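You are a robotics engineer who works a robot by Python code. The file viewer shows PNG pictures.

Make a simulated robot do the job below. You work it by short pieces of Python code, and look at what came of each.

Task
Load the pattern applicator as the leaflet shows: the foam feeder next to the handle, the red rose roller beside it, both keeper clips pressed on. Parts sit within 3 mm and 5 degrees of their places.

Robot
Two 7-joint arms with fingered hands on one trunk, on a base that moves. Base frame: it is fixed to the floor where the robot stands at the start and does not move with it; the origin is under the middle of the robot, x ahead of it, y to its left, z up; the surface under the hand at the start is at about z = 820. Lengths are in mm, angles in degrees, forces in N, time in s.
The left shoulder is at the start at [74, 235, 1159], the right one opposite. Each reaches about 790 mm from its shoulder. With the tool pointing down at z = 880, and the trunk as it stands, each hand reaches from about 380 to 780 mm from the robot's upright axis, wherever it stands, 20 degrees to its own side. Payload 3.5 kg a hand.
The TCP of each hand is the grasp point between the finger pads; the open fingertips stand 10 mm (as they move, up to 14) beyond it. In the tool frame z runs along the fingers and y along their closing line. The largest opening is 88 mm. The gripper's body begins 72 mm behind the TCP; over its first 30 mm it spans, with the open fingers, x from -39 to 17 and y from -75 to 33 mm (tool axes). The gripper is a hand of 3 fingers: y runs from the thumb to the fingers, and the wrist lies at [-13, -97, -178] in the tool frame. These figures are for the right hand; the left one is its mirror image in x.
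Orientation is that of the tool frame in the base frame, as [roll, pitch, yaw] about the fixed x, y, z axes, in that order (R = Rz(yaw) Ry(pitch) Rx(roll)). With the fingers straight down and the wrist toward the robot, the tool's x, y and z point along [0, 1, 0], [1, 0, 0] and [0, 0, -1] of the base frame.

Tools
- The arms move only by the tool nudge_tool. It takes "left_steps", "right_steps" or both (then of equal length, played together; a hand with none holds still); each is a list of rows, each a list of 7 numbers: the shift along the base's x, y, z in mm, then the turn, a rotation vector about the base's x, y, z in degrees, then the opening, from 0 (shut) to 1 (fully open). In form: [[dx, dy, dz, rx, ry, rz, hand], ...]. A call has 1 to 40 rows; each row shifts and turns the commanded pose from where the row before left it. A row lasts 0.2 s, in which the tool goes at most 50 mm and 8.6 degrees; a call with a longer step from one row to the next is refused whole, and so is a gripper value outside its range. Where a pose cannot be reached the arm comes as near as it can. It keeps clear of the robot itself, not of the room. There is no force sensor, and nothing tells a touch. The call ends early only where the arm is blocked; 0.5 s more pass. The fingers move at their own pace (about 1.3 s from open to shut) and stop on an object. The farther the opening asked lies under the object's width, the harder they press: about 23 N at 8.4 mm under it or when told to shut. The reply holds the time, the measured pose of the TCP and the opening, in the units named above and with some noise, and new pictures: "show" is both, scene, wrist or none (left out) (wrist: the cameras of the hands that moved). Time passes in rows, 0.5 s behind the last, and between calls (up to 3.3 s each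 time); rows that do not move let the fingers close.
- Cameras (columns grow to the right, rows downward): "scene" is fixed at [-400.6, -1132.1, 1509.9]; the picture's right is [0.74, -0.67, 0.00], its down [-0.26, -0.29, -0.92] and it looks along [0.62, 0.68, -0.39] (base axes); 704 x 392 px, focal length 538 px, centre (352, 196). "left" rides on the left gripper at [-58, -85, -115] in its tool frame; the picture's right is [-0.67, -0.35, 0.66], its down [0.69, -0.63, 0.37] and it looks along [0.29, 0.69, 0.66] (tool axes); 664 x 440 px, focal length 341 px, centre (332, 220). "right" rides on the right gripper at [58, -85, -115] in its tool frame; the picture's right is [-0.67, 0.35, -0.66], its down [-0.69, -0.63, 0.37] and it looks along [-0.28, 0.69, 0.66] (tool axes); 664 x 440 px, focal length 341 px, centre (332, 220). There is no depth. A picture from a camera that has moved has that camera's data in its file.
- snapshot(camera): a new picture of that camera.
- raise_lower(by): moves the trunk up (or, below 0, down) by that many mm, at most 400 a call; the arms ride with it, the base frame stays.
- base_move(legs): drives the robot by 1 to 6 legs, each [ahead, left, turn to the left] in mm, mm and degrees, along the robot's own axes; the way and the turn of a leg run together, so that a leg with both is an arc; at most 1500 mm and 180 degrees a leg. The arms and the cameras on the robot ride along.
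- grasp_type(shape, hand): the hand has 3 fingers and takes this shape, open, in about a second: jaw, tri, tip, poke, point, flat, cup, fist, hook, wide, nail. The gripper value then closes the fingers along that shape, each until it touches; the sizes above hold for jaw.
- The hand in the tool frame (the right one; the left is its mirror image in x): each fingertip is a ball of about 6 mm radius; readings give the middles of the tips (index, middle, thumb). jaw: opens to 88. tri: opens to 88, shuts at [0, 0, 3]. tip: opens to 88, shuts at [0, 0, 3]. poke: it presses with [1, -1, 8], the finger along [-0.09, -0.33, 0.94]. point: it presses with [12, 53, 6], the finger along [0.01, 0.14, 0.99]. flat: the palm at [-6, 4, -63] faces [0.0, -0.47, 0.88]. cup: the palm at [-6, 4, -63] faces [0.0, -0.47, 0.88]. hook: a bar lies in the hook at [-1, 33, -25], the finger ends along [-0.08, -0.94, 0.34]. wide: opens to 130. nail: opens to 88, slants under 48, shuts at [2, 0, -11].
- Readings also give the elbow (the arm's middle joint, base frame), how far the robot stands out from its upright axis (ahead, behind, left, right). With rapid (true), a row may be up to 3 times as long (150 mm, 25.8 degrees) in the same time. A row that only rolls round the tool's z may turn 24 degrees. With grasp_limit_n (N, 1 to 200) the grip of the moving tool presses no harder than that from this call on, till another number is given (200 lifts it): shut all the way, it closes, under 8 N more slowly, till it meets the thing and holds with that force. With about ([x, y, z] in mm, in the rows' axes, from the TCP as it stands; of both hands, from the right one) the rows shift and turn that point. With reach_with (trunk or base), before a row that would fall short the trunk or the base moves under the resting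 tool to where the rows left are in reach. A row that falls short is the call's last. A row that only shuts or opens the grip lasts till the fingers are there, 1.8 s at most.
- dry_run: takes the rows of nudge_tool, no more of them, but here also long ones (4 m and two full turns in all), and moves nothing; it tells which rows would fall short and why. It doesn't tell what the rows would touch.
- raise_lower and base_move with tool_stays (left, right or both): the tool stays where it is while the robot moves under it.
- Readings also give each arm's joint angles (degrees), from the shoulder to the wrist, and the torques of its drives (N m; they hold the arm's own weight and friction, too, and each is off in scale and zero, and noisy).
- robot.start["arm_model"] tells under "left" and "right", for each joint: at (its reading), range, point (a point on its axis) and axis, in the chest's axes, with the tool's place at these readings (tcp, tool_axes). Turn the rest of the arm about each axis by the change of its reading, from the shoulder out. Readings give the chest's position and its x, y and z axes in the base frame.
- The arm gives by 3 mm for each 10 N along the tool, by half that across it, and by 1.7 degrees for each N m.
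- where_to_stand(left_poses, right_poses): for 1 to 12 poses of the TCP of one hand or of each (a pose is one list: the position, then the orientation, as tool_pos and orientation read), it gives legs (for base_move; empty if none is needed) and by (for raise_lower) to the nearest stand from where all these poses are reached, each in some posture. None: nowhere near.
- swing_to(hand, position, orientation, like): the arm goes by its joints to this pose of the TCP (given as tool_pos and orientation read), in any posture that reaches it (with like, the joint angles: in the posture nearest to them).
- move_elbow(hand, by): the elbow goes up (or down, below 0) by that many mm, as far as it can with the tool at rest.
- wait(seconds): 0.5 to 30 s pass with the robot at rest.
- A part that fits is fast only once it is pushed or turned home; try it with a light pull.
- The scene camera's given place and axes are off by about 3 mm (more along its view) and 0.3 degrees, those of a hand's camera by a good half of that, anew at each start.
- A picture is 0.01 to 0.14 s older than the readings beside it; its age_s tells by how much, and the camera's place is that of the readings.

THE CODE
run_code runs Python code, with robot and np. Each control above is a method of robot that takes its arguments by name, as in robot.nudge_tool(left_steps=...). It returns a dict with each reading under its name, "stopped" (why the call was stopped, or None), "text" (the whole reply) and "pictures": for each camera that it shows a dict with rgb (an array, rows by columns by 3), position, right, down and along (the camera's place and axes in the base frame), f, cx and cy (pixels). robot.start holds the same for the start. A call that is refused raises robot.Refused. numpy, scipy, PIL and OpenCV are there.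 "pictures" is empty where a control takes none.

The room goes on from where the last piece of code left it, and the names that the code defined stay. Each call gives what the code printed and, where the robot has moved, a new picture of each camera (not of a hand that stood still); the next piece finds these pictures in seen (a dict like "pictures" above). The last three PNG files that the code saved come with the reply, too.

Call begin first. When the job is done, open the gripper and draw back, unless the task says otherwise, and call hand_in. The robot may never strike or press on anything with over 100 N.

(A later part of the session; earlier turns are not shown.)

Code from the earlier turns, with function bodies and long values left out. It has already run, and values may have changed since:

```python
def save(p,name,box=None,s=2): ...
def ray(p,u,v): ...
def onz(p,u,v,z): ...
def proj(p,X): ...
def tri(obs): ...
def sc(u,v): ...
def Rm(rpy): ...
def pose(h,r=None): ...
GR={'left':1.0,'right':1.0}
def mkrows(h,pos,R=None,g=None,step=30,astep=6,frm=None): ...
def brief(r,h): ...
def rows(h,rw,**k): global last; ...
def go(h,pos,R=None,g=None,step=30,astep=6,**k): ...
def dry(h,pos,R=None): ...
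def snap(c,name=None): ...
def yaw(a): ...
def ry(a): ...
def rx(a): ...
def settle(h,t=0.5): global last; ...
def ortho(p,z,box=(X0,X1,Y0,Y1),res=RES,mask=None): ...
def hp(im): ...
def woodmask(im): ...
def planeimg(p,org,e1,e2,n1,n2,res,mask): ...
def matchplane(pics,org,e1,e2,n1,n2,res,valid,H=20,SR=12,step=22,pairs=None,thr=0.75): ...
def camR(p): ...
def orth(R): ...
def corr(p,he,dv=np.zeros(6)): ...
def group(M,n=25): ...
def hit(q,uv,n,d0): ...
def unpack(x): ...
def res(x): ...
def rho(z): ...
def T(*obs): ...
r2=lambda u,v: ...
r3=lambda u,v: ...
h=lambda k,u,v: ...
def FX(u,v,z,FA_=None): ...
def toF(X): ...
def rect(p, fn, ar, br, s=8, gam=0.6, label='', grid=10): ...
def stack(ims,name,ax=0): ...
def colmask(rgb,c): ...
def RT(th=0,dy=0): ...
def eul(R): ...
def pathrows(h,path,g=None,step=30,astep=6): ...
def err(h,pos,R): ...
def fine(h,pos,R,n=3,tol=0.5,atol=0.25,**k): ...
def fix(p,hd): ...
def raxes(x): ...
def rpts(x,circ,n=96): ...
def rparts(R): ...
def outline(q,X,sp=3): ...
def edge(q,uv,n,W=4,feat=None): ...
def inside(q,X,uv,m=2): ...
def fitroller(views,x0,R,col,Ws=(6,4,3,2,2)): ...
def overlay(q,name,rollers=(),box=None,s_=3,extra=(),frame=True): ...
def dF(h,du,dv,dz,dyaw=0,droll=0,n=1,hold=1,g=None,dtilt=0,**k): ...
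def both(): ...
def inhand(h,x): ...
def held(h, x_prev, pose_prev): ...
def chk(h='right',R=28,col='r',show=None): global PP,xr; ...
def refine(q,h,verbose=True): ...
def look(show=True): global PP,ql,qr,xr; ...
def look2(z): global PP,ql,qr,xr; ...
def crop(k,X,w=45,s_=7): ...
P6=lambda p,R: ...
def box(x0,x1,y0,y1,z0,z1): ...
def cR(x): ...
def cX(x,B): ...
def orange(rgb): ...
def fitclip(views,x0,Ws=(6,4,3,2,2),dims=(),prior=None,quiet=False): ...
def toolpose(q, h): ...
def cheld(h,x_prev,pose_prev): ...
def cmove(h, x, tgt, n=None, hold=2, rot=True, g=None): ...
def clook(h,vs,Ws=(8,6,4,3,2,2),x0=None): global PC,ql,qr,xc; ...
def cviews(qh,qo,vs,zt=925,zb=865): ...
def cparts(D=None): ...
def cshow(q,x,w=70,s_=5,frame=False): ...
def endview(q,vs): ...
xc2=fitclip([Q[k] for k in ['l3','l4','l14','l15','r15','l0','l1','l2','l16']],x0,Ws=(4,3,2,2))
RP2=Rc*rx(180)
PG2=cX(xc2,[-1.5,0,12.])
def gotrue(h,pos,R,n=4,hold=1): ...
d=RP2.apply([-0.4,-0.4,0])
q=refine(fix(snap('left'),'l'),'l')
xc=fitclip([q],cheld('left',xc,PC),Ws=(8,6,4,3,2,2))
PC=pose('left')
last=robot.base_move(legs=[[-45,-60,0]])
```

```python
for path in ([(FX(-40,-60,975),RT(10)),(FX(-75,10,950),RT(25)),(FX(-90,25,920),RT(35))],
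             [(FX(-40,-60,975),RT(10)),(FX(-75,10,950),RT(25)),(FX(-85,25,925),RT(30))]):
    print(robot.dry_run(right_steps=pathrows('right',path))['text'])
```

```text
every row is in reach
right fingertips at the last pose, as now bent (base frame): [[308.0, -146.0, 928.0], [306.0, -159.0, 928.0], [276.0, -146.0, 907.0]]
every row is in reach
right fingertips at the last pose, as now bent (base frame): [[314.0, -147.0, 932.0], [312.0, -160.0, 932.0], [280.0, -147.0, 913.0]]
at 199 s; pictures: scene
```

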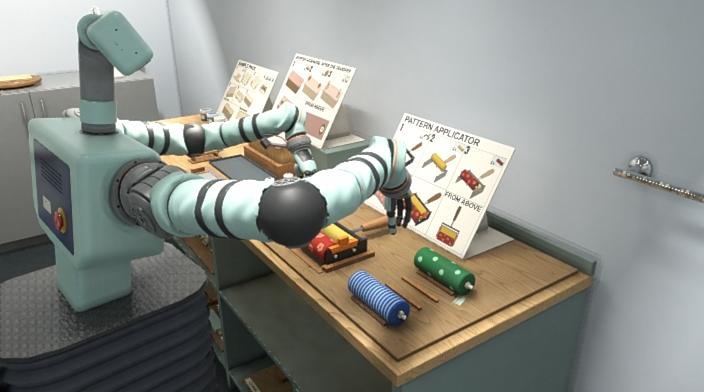

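```python
go('right',FX(-40,-60,975),RT(10),g=0.2)
go('right',FX(-75,10,950),RT(25),step=20)
go('right',FX(-90,25,920),RT(35),step=15);settle('right');print(last['right_elbow']);brief(last,'left')
ql=refine(fix(snap('left'),'l'),'l');qr=refine(fix(snap('right'),'r'),'r')
print(toF(ql['position']),toF(qr['position']))
x1=fitclip([ql],cheld('left',xc,PC),Ws=(8,6,4,3,2,2));PC=pose('left')
xc=fitclip([ql,qr],x1,Ws=(4,3,2,2))
cviews(ql,qr,83.3,975,915)
stack([cshow(ql,xc,90,5,True),cshow(qr,xc,45,10,True)],'c.png',1)
```

```text
right pos [328.0, -240.7, 974.9] ori [169.9, 0.1, 82.0] gap 16.1 stopped None
right pos [302.8, -162.1, 948.6] ori [155.2, -0.3, 82.2] gap 16.1 stopped None
right pos [290.7, -146.4, 921.4] ori [144.9, -0.1, 82.0] gap 16.1 stopped None
right pos [290.7, -146.5, 921.6] ori [145.1, -0.1, 82.1] gap 16.1 stopped None
[162.2, -413.0, 972.7]
left pos [386.7, -99.2, 959.2] ori [179.6, 0.1, -8.0] gap 5.6 stopped None
refine 15 [ 0.9  -0.49 -0.73  0.01 -0.03  0.05] 0.12060974191589935
refine 131 [ 0.04  0.31 -0.59  0.03  0.01 -0.08] 0.07873805509930776
[ -58.04  170.99 1073.54] [-230.44   83.62  967.42]
clip u,v,z,yaw,pitch,roll [ -1.77  87.13 946.37  -0.34  -0.31   3.57] med 0.24 n 147 base [385.82 -97.21 946.37]
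clip u,v,z,yaw,pitch,roll [ -2.14  88.01 947.64  -0.81   0.21   2.88] med 0.39 n 236 base [385.58 -96.28 947.64]
at 205 s; pictures: scene, right, b.png, c.png
```

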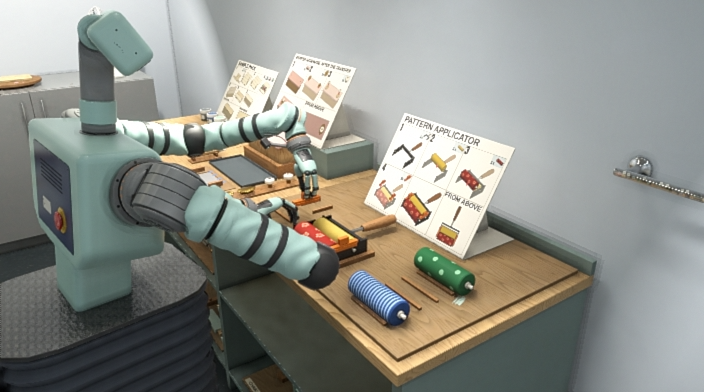

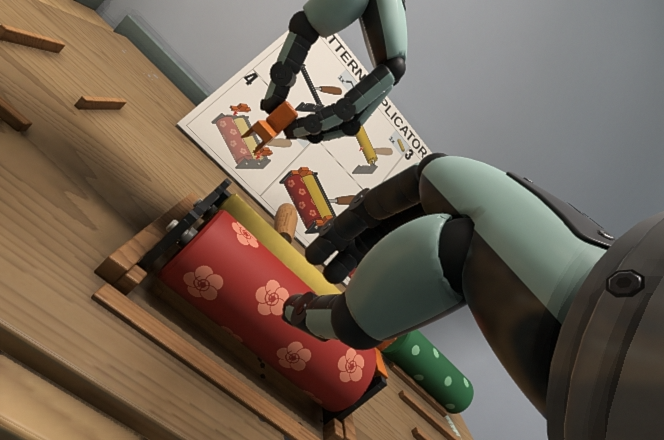

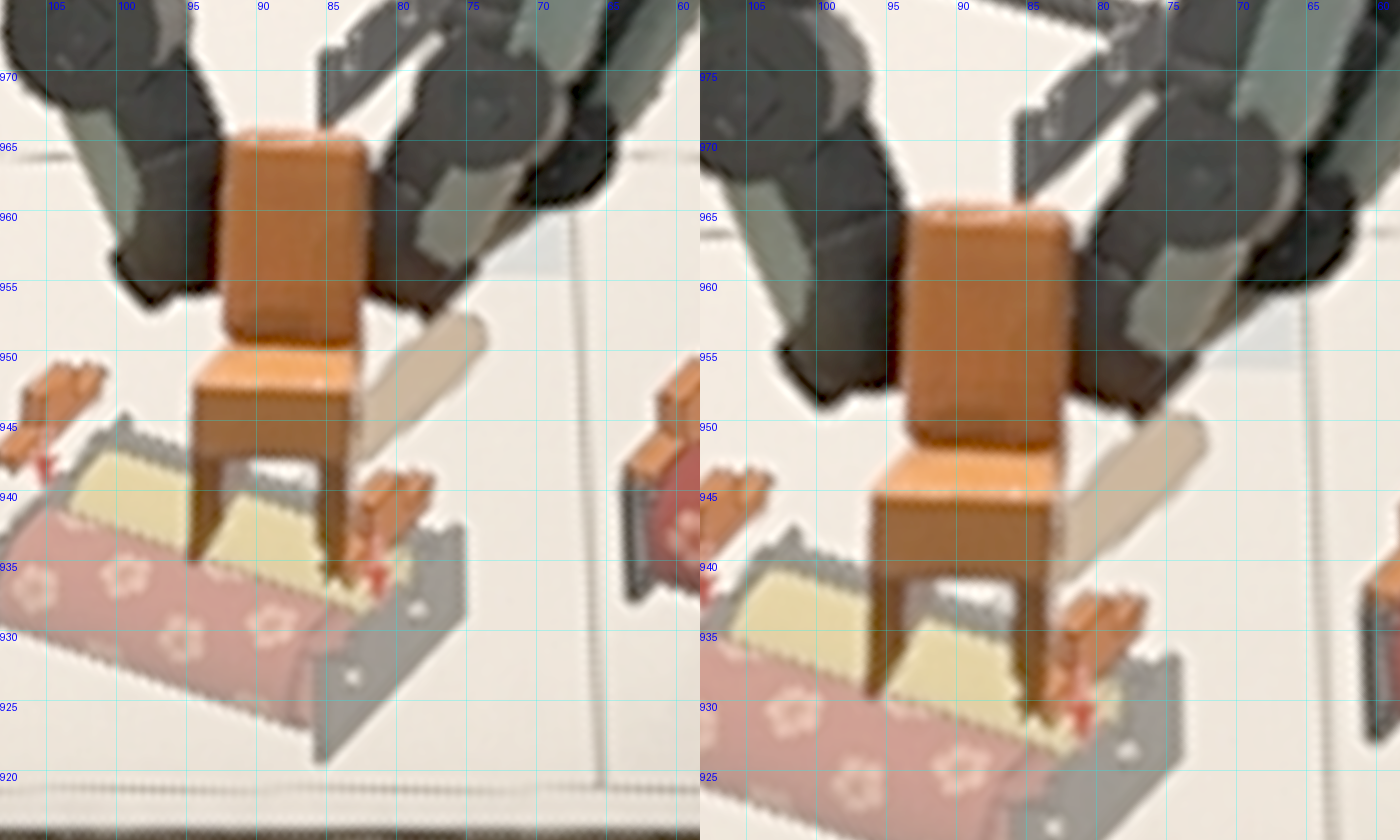

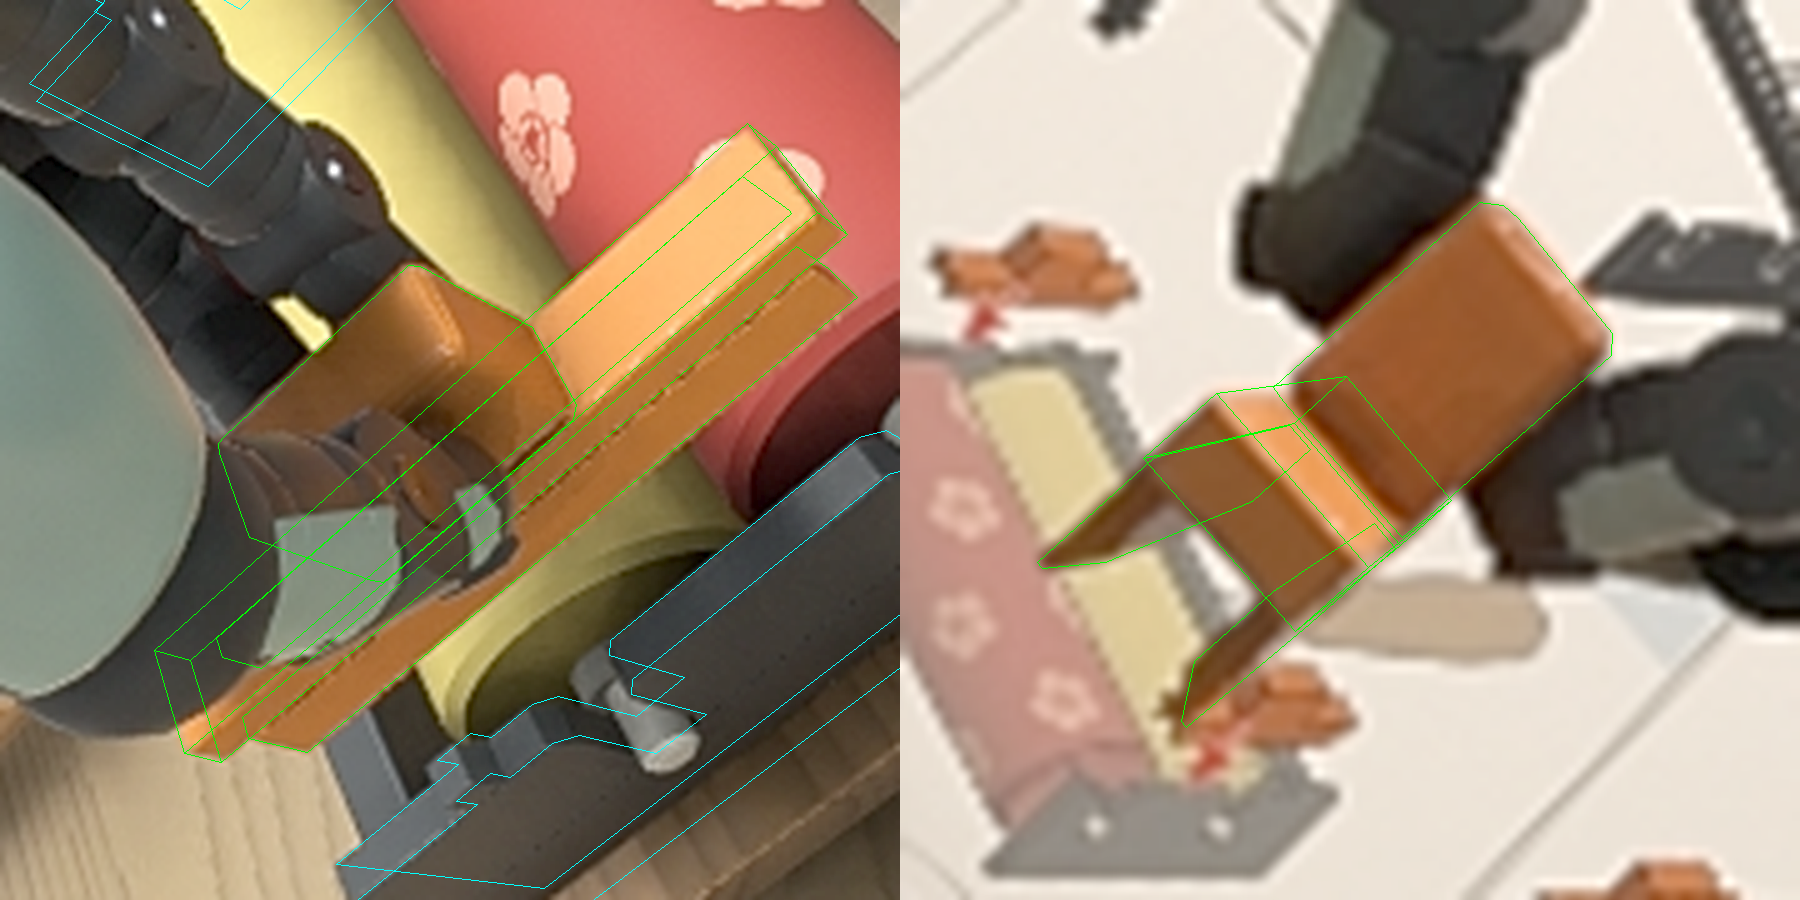

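```python
xc=np.array([-2.1,87.8,947.5,-1.3,0,1.5])
cmove('left',xc,[-1,83.6,906,0,0,0])
ql=refine(fix(snap('left'),'l'),'l');qr=refine(fix(snap('right'),'r'),'r')
print(toF(ql['position']),toF(qr['position']),last['left_fingertips'])
cviews(ql,qr,83.3,930,870)
```

```text
left pos [385.3, -103.7, 918.5] ori [178.3, 0.1, -6.5] gap 5.6 stopped None
refine 16 [ 0.39 -0.03 -0.47 -0.05 -0.12  0.04] 0.19208660585118764
refine 139 [ 0.05  0.47 -0.51  0.02  0.01 -0.12] 0.07986824843969487
[ -60.32  167.15 1029.11] [-230.45   83.78  967.49] [[-6.3, 6.8, 3.9], [8.7, 7.8, 3.7], [-1.0, -10.4, 1.7]]
at 207 s; pictures: scene, left, b.png, c.png
```

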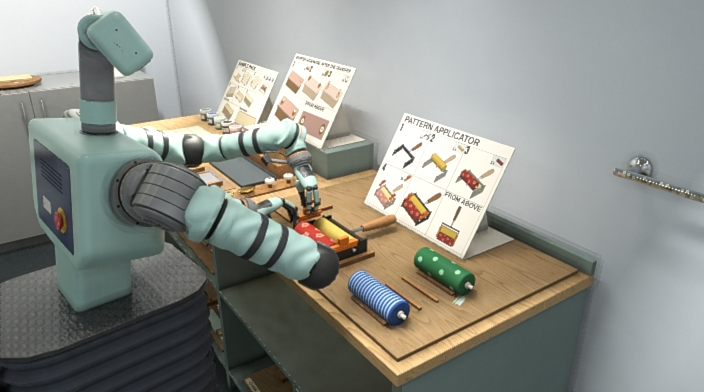

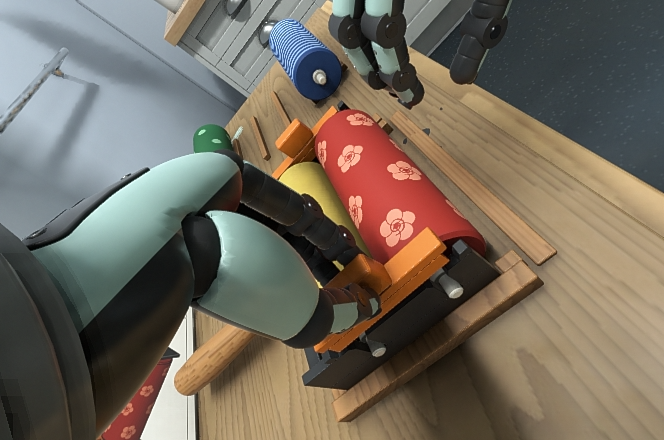

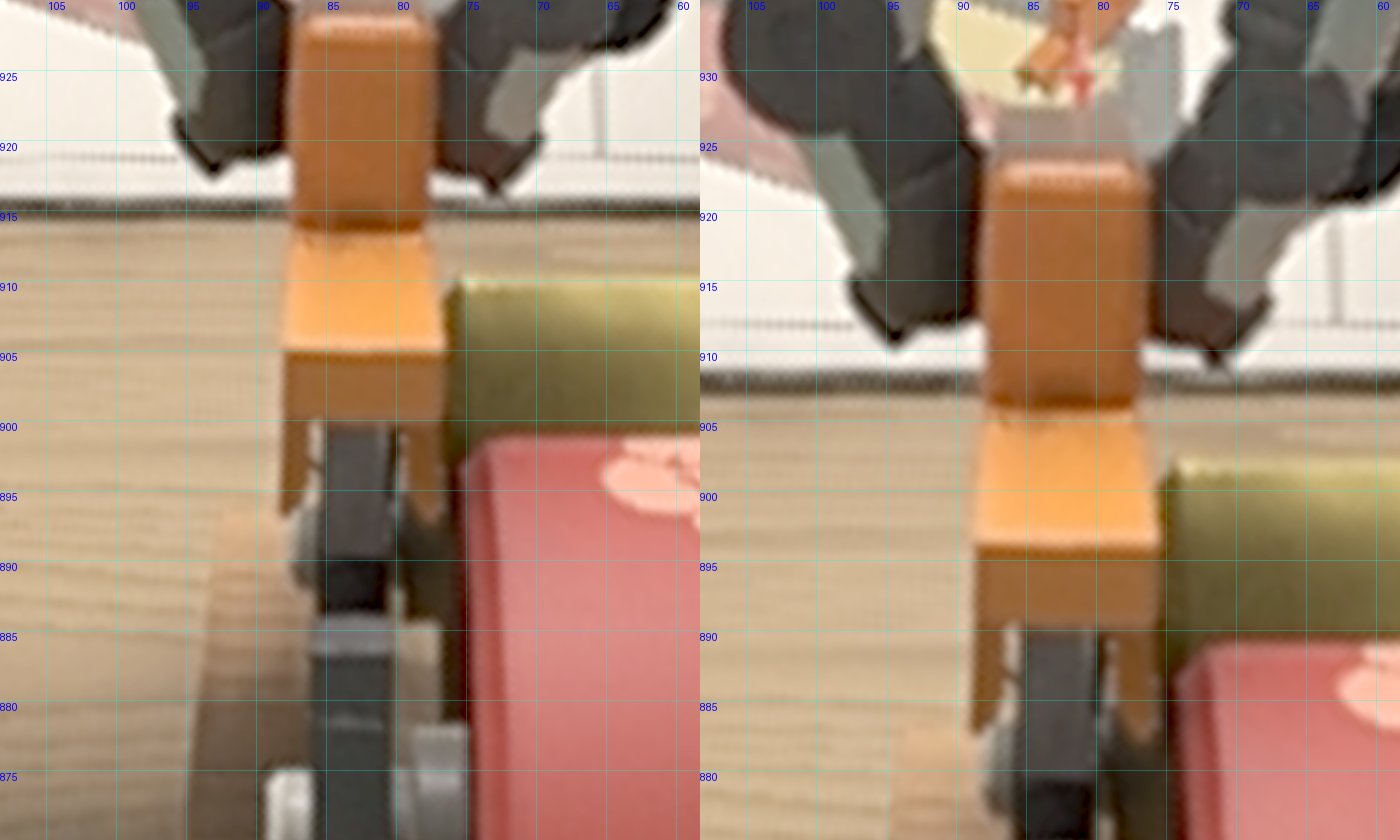

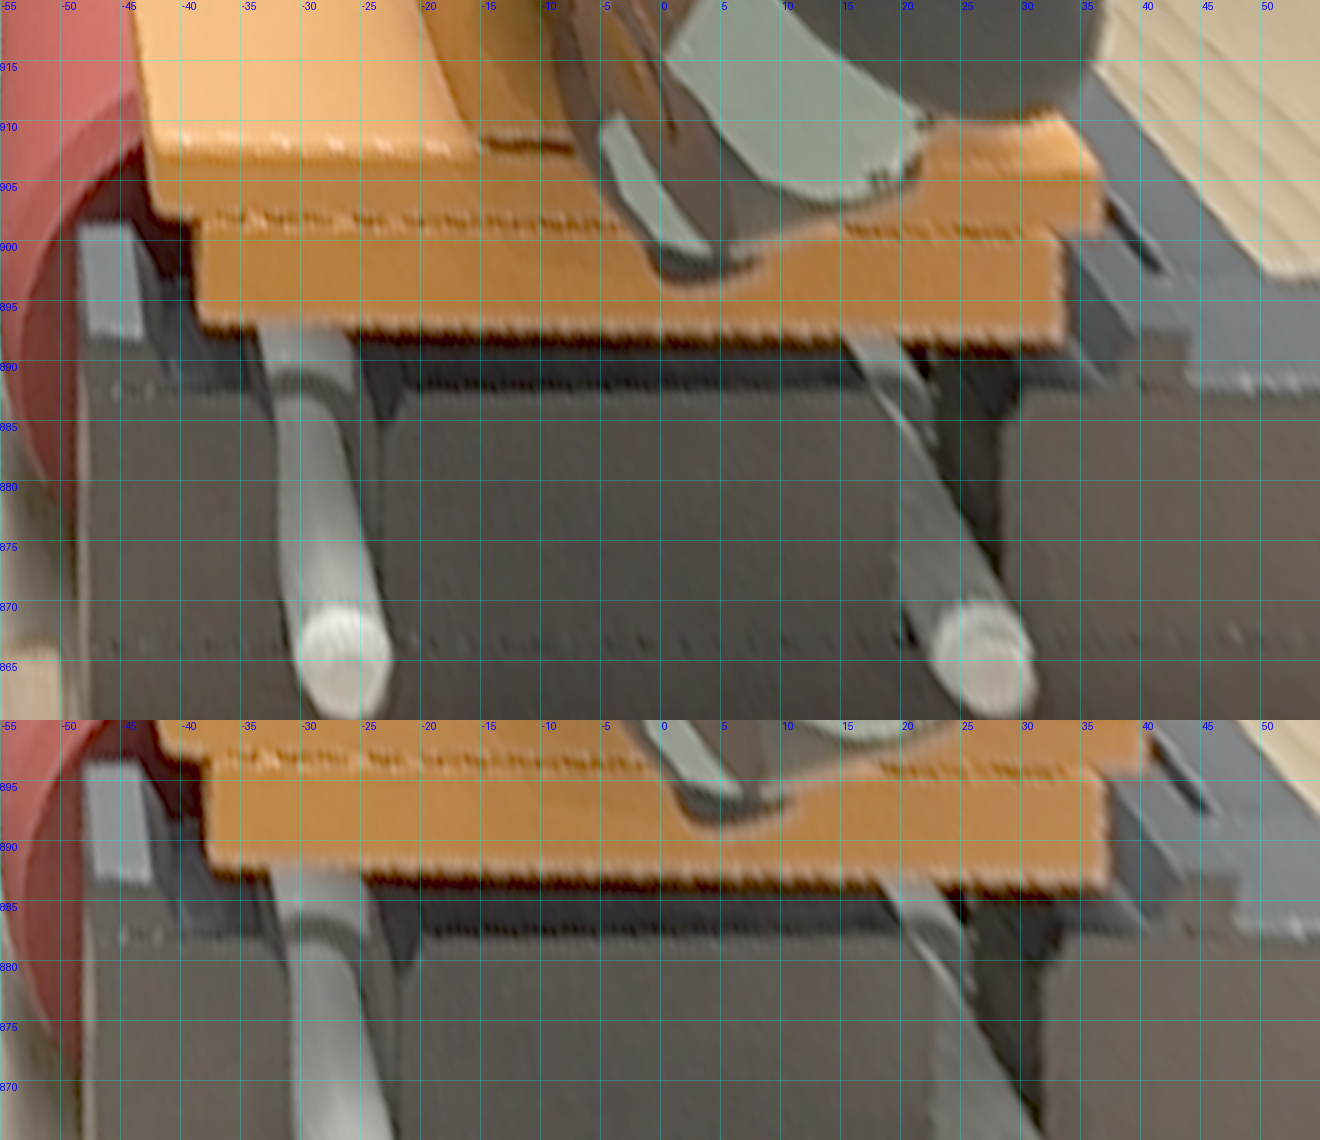

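```python
dF('left',2.0,0.9,-2,n=2,dyaw=-0.6,hold=2)
ql=refine(fix(snap('left'),'l'),'l');qr=refine(fix(snap('right'),'r'),'r')
print(toF(ql['position']),toF(qr['position']),last['left_fingertips'])
cviews(ql,qr,83.3,930,870)
```

```text
left pos [388.5, -104.4, 915.8] ori [178.3, 0.1, -7.1] gap 5.6 stopped None
  F: [  1.88  80.38 915.8 ]
few matches 10
refine 135 [-0.06  0.31 -0.42  0.02  0.02 -0.09] 0.09207253060607963
[ -57.53  168.17 1028.28] [-230.54   83.6   967.58] [[-6.3, 6.8, 3.9], [8.7, 7.8, 3.7], [-1.0, -10.4, 1.7]]
at 208 s; pictures: scene, b.png, c.png
```

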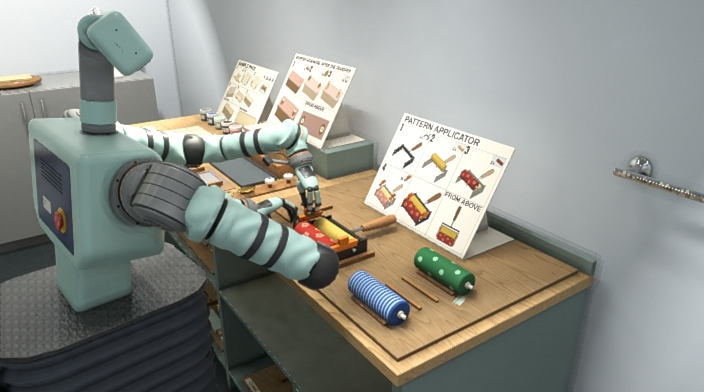

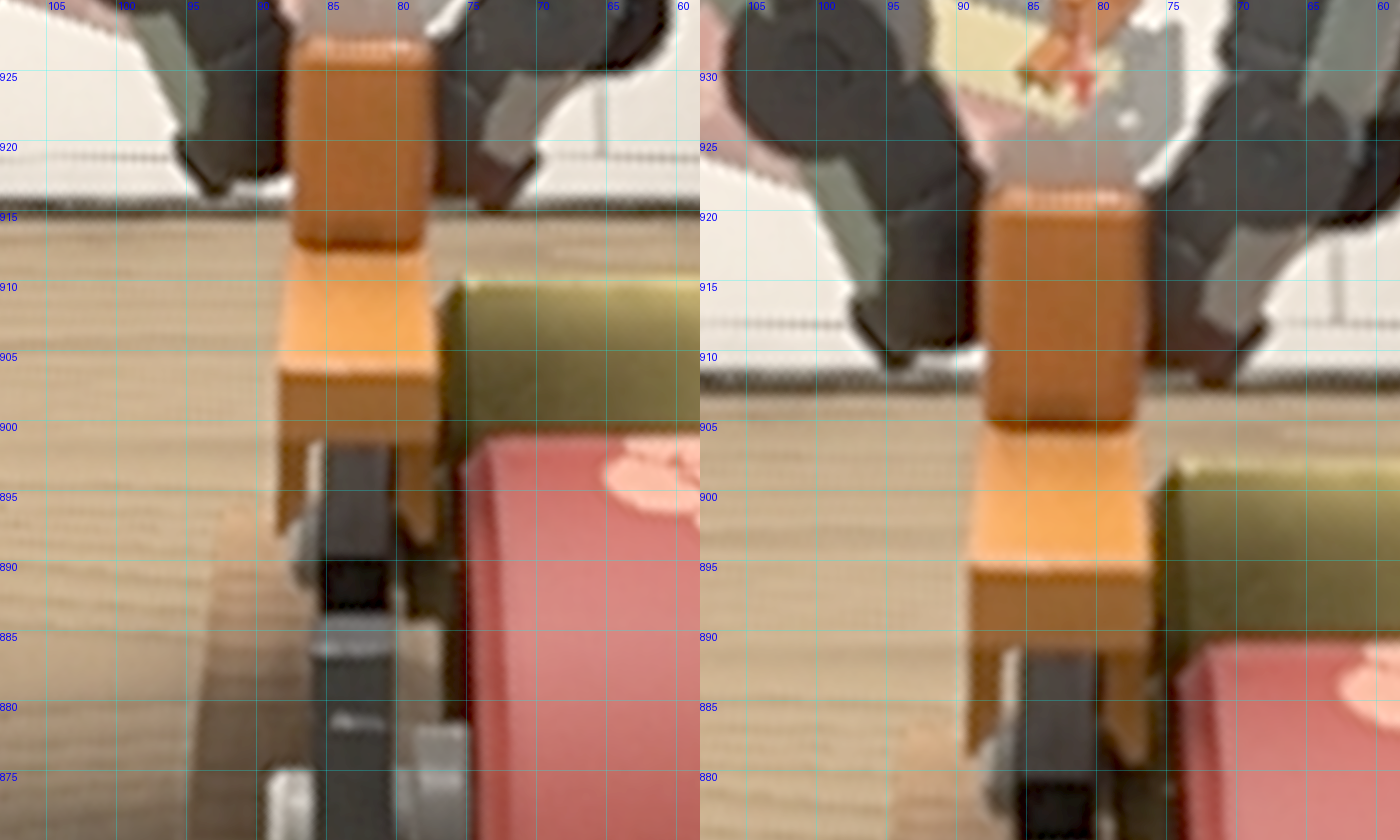

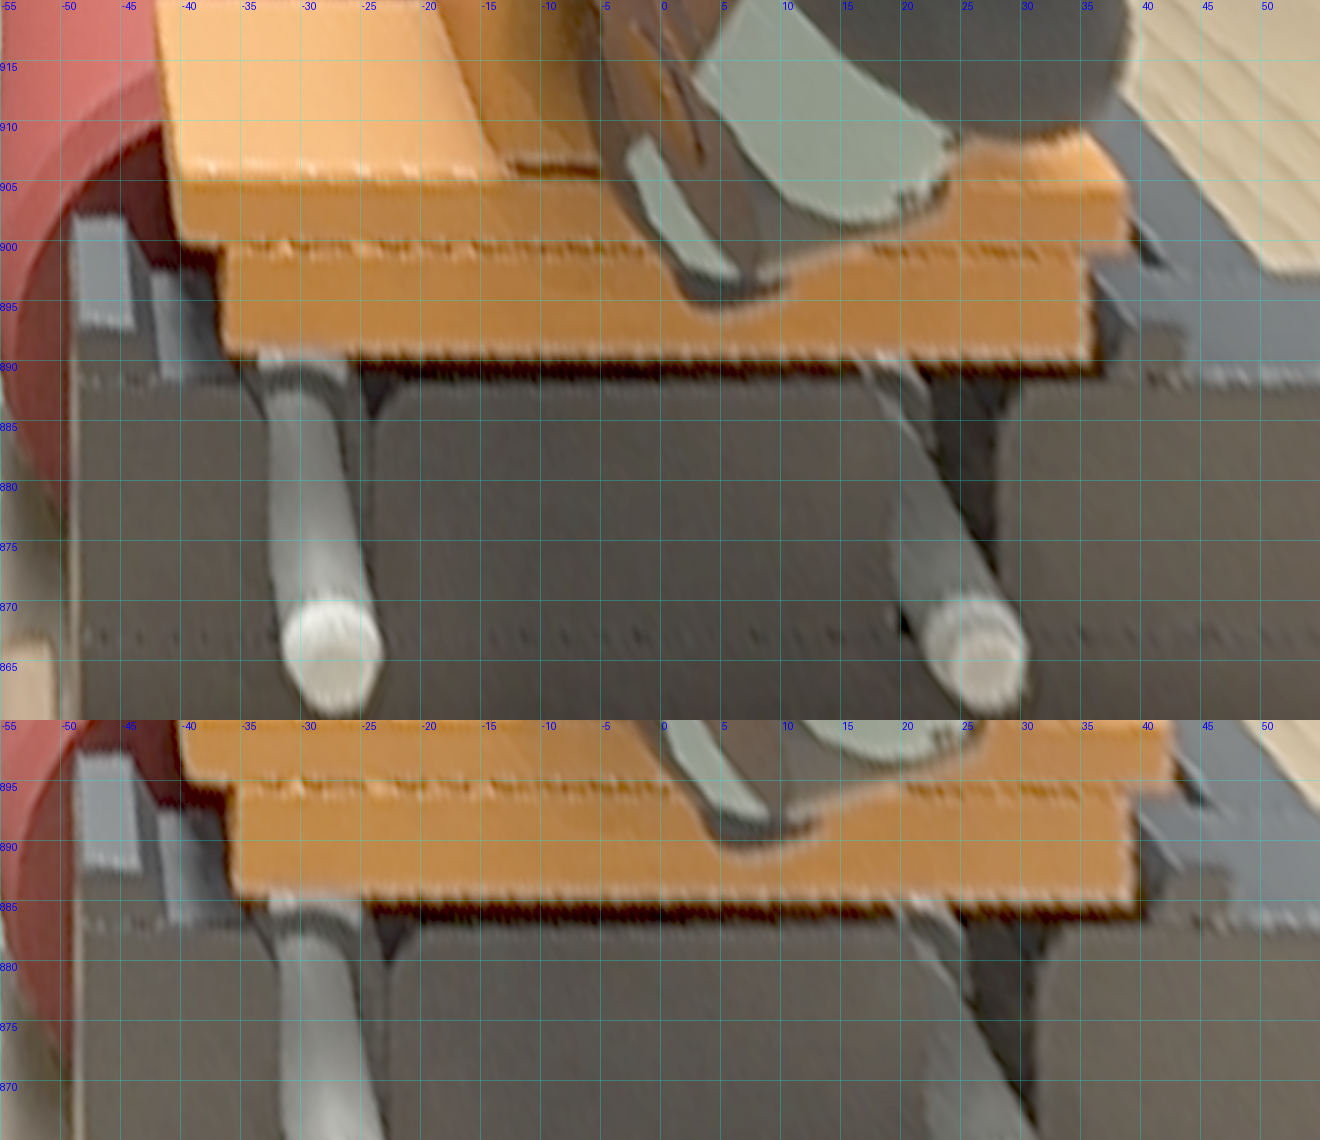

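```python
dF('left',-0.2,0.6,0,n=1,hold=0);dF('left',0,0,-9.5,n=5,hold=1)
ql=refine(fix(snap('left'),'l'),'l');qr=refine(fix(snap('right'),'r'),'r')
print(toF(ql['position']),toF(qr['position']),last['left_fingertips'],last['left_joint torques'])
cviews(ql,qr,83.3,920,860)
```

```text
left pos [388.7, -102.8, 916.6] ori [178.3, 0.1, -7.1] gap 5.6 stopped None
  F: [  1.86  81.99 916.6 ]
left pos [389.4, -102.5, 906.3] ori [178.3, 0.1, -7.1] gap 5.6 stopped None
  F: [  2.51  82.38 906.3 ]
refine 24 [ 0.66 -0.23 -1.22  0.01 -0.08  0.03] 0.12470283814872118
refine 130 [ 0.03  0.56 -0.45  0.02  0.02 -0.12] 0.1008707692082993
[ -56.25  168.82 1017.37] [-230.57   83.75  967.55] [[-6.3, 6.8, 3.9], [8.7, 7.8, 3.7], [-1.0, -10.4, 1.7]] [13.93, 2.29, 4.61, 1.21, 0.12, 0.06, -0.08]
at 210 s; pictures: scene, left, b.png, c.png
```

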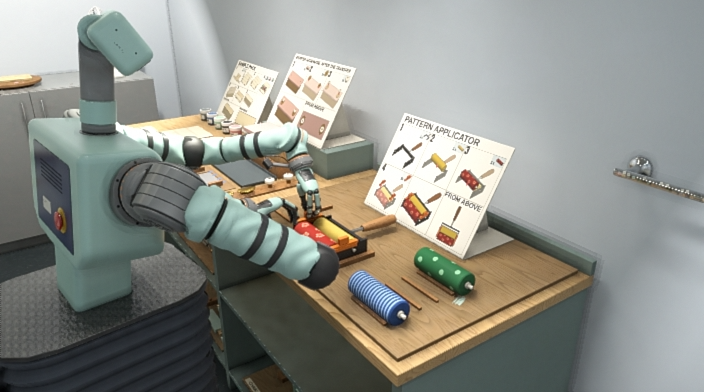

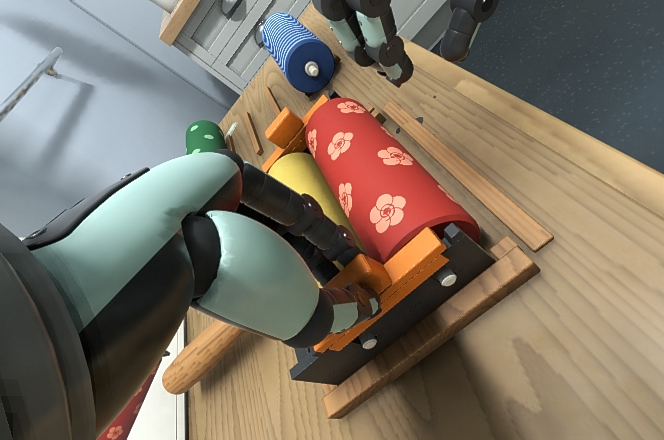

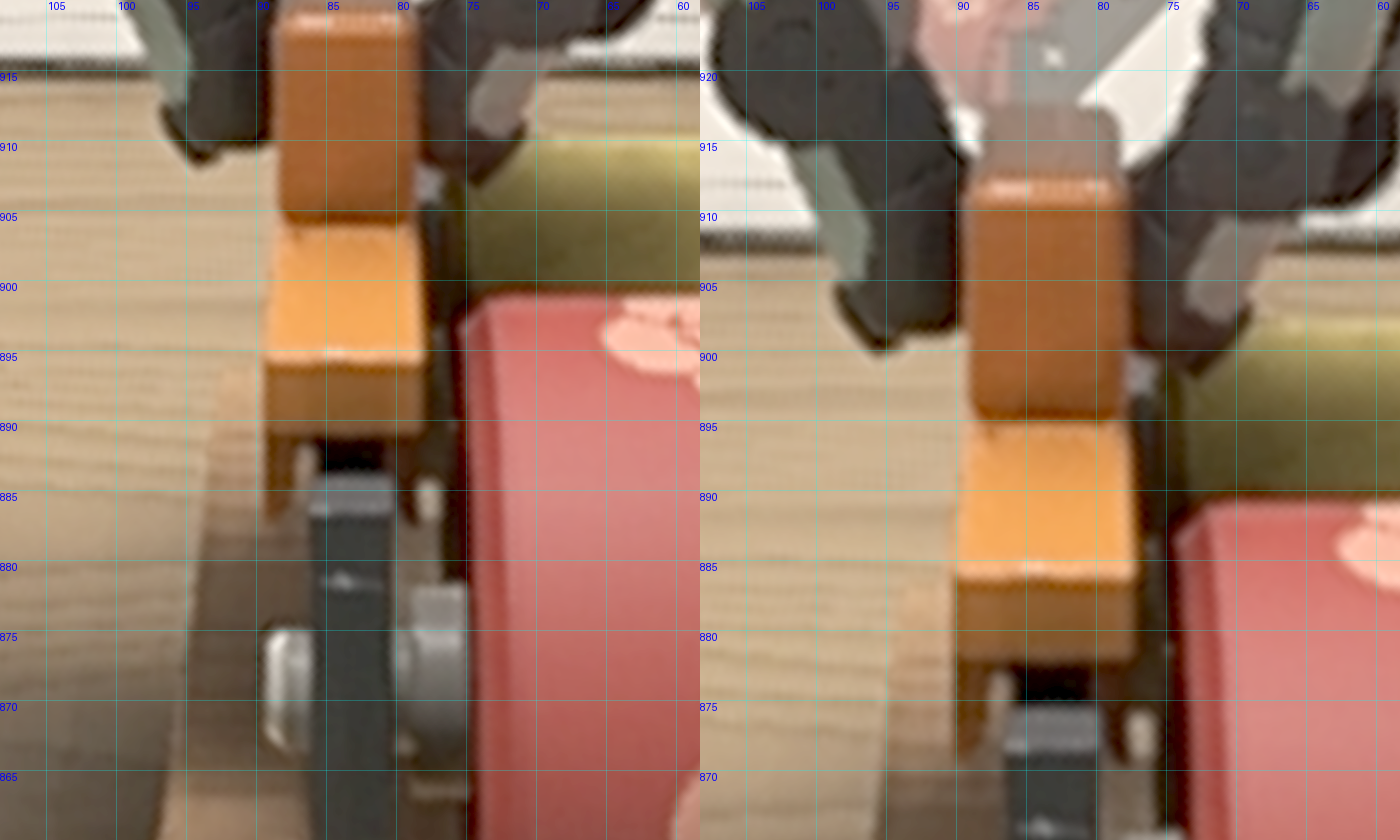

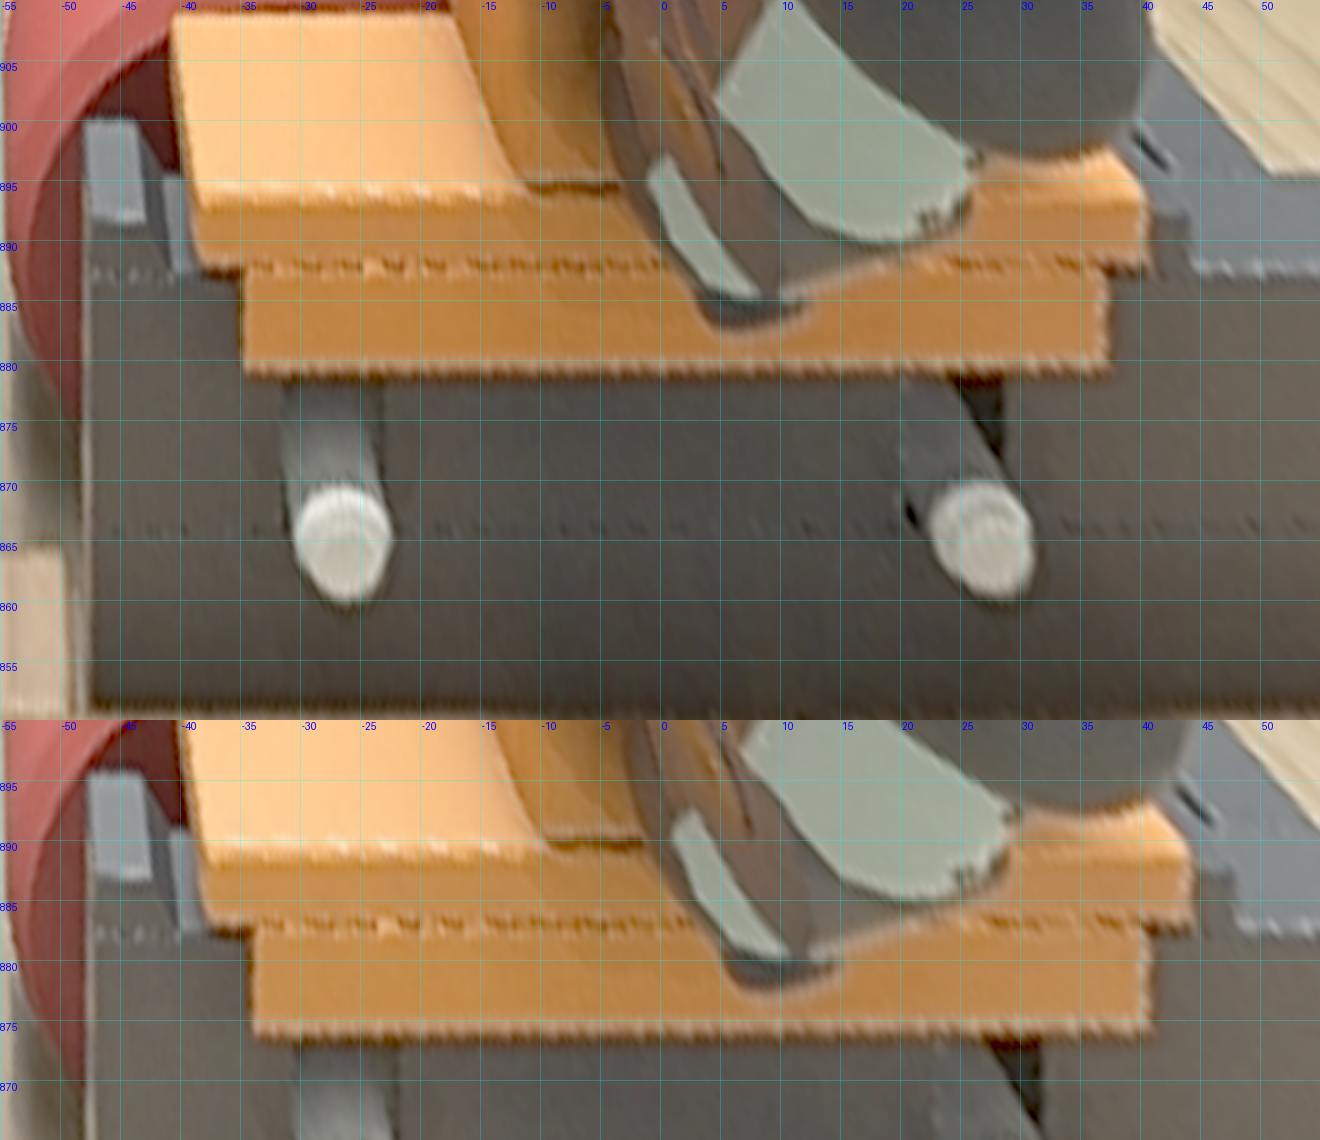

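```python
dF('left',-0.7,-0.4,0,n=1,hold=0);dF('left',0,0,-5.5,n=4,hold=1)
ql=refine(fix(snap('left'),'l'),'l');qr=refine(fix(snap('right'),'r'),'r')
print(last['left_fingertips'],last['left_joint torques'])
cviews(ql,qr,83.3,920,860)
```

```text
left pos [387.7, -102.9, 905.9] ori [178.3, 0.1, -7.1] gap 5.7 stopped None
  F: [  0.88  81.75 905.9 ]
left pos [388.8, -103.8, 901.2] ori [178.3, 0.1, -7.1] gap 5.7 stopped None
  F: [  2.09  81.01 901.2 ]
refine 25 [ 0.54 -0.26 -0.59  0.01 -0.1   0.03] 0.12325278108699367
refine 138 [-0.06  0.35 -0.45  0.03  0.02 -0.1 ] 0.07588399354743558
[[-6.3, 6.8, 3.9], [8.7, 7.8, 3.7], [-1.0, -10.4, 1.7]] [14.24, 2.65, 4.39, 1.51, 0.08, 0.05, -0.05]
at 212 s; pictures: scene, left, b.png, c.png
```

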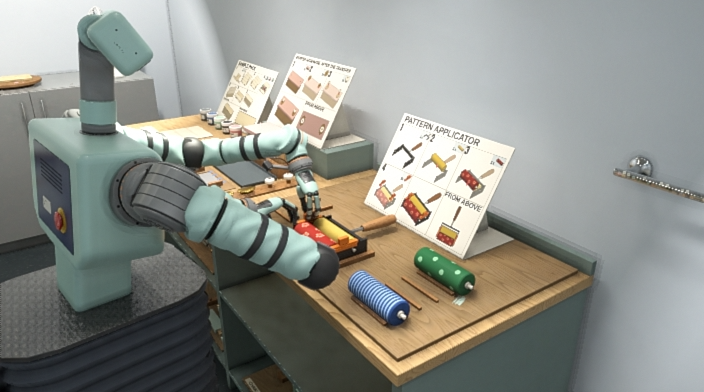

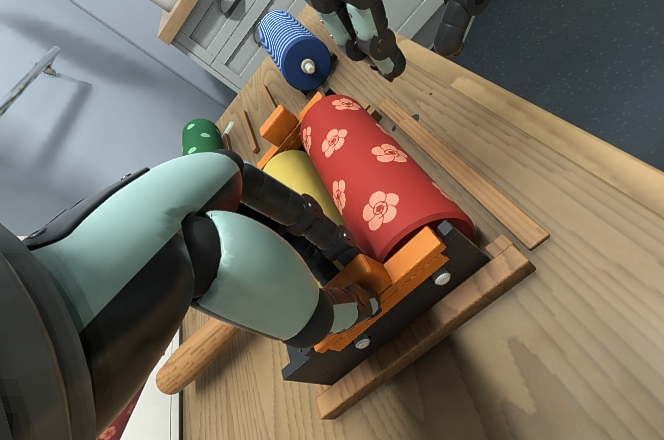

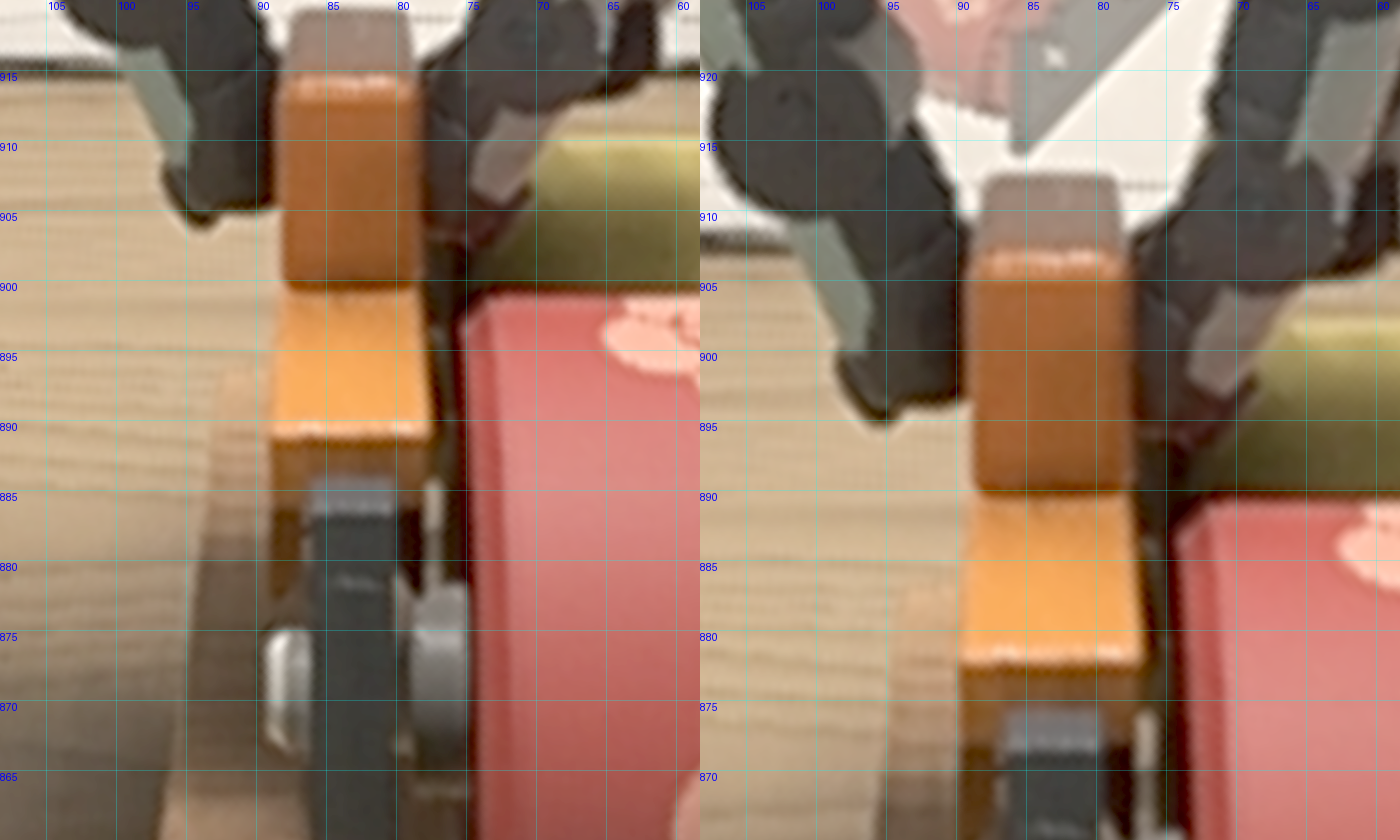

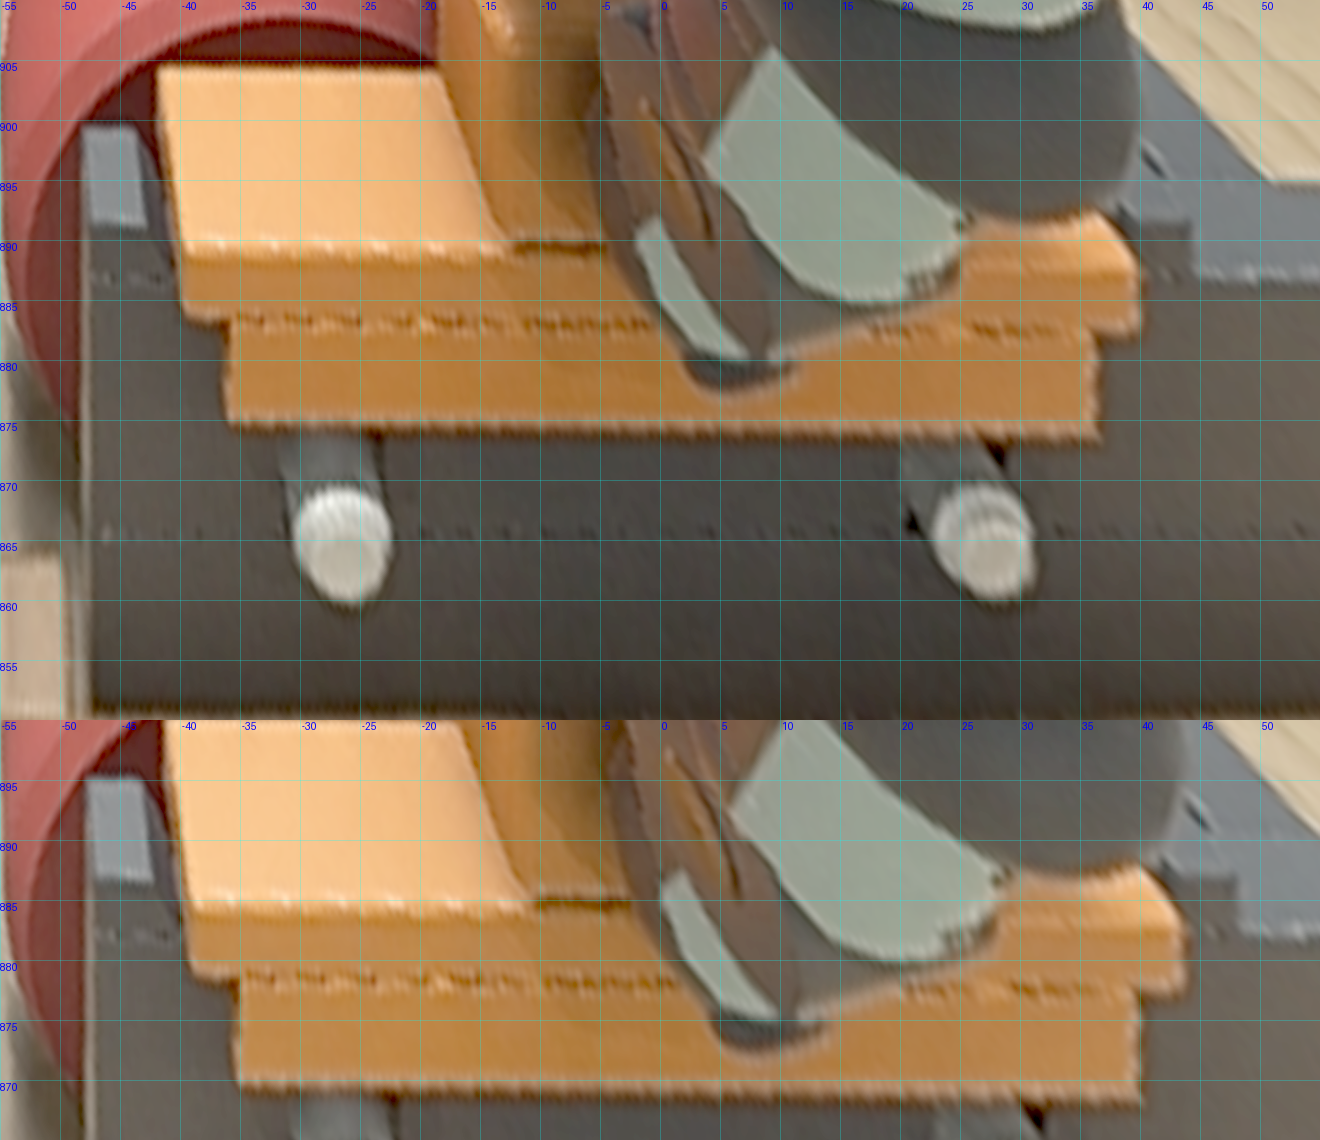

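```python
QR0=qr;ims=[endview(qr,83)]
for dz in (-4,-2.5,-2):
    dF('left',0,0,dz,n=3,hold=1,grasp_limit_n=23);print(last['left_fingertips'],last['left_joint torques'])
    q=dict(QR0);q['rgb']=snap('right')['rgb'];ims.append(endview(q,83))
stack(ims,'b.png',1)
ims=[]
for dz in (5.5,2,2):
    dF('left',0,0,dz,n=2,hold=1);print(last['left_fingertips'],last['left_joint torques'])
    q=dict(QR0);q['rgb']=snap('right')['rgb'];ims.append(endview(q,83))
stack(ims,'c.png',1)
```

```text
left pos [387.5, -104.2, 899.1] ori [178.2, 0.0, -7.1] gap 4.9 stopped None
  F: [  0.86  80.44 899.1 ]
[[-5.3, 7.0, 2.6], [8.1, 8.0, 2.8], [-1.0, -10.4, 1.7]] [11.24, 2.04, 1.76, 0.19, -0.32, -0.42, -0.09]
left pos [387.3, -104.4, 898.7] ori [178.1, 0.0, -7.1] gap 4.8 stopped None
  F: [  0.69  80.21 898.7 ]
[[-5.3, 7.0, 2.6], [8.1, 8.0, 2.8], [-1.0, -10.4, 1.7]] [9.05, 0.88, -0.08, 0.18, -0.36, -0.68, -0.04]
left pos [387.5, -105.1, 898.9] ori [178.1, -0.1, -7.2] gap 4.8 stopped None
  F: [  0.99  79.55 898.9 ]
[[-5.3, 7.0, 2.6], [8.1, 8.0, 2.8], [-1.0, -10.4, 1.7]] [7.11, 1.24, -1.5, -0.59, -0.8, -1.1, -0.12]
left pos [387.9, -103.2, 899.3] ori [178.2, 0.0, -7.1] gap 4.4 stopped None
  F: [  1.12  81.48 899.3 ]
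[[-5.3, 7.0, 2.6], [8.1, 8.0, 2.8], [-1.0, -10.4, 1.7]] [11.83, 1.94, 1.95, 1.68, 0.02, -0.07, 0.05]
left pos [387.9, -103.2, 899.7] ori [178.3, 0.1, -7.1] gap 4.3 stopped None
  F: [  1.12  81.48 899.7 ]
[[-5.3, 7.0, 2.6], [8.1, 8.0, 2.8], [-1.0, -10.4, 1.7]] [13.41, 1.98, 3.33, 1.74, 0.21, 0.22, 0.03]
left pos [386.8, -102.1, 900.9] ori [178.4, 0.1, -7.2] gap 4.2 stopped None
  F: [ -0.12  82.42 900.9 ]
[[-5.3, 7.0, 2.6], [8.7, 7.6, 4.2], [-1.0, -10.4, 1.7]] [15.5, 3.03, 5.57, 2.46, 0.28, 0.47, 0.02]
at 217 s; pictures: scene, b.png, c.png
```

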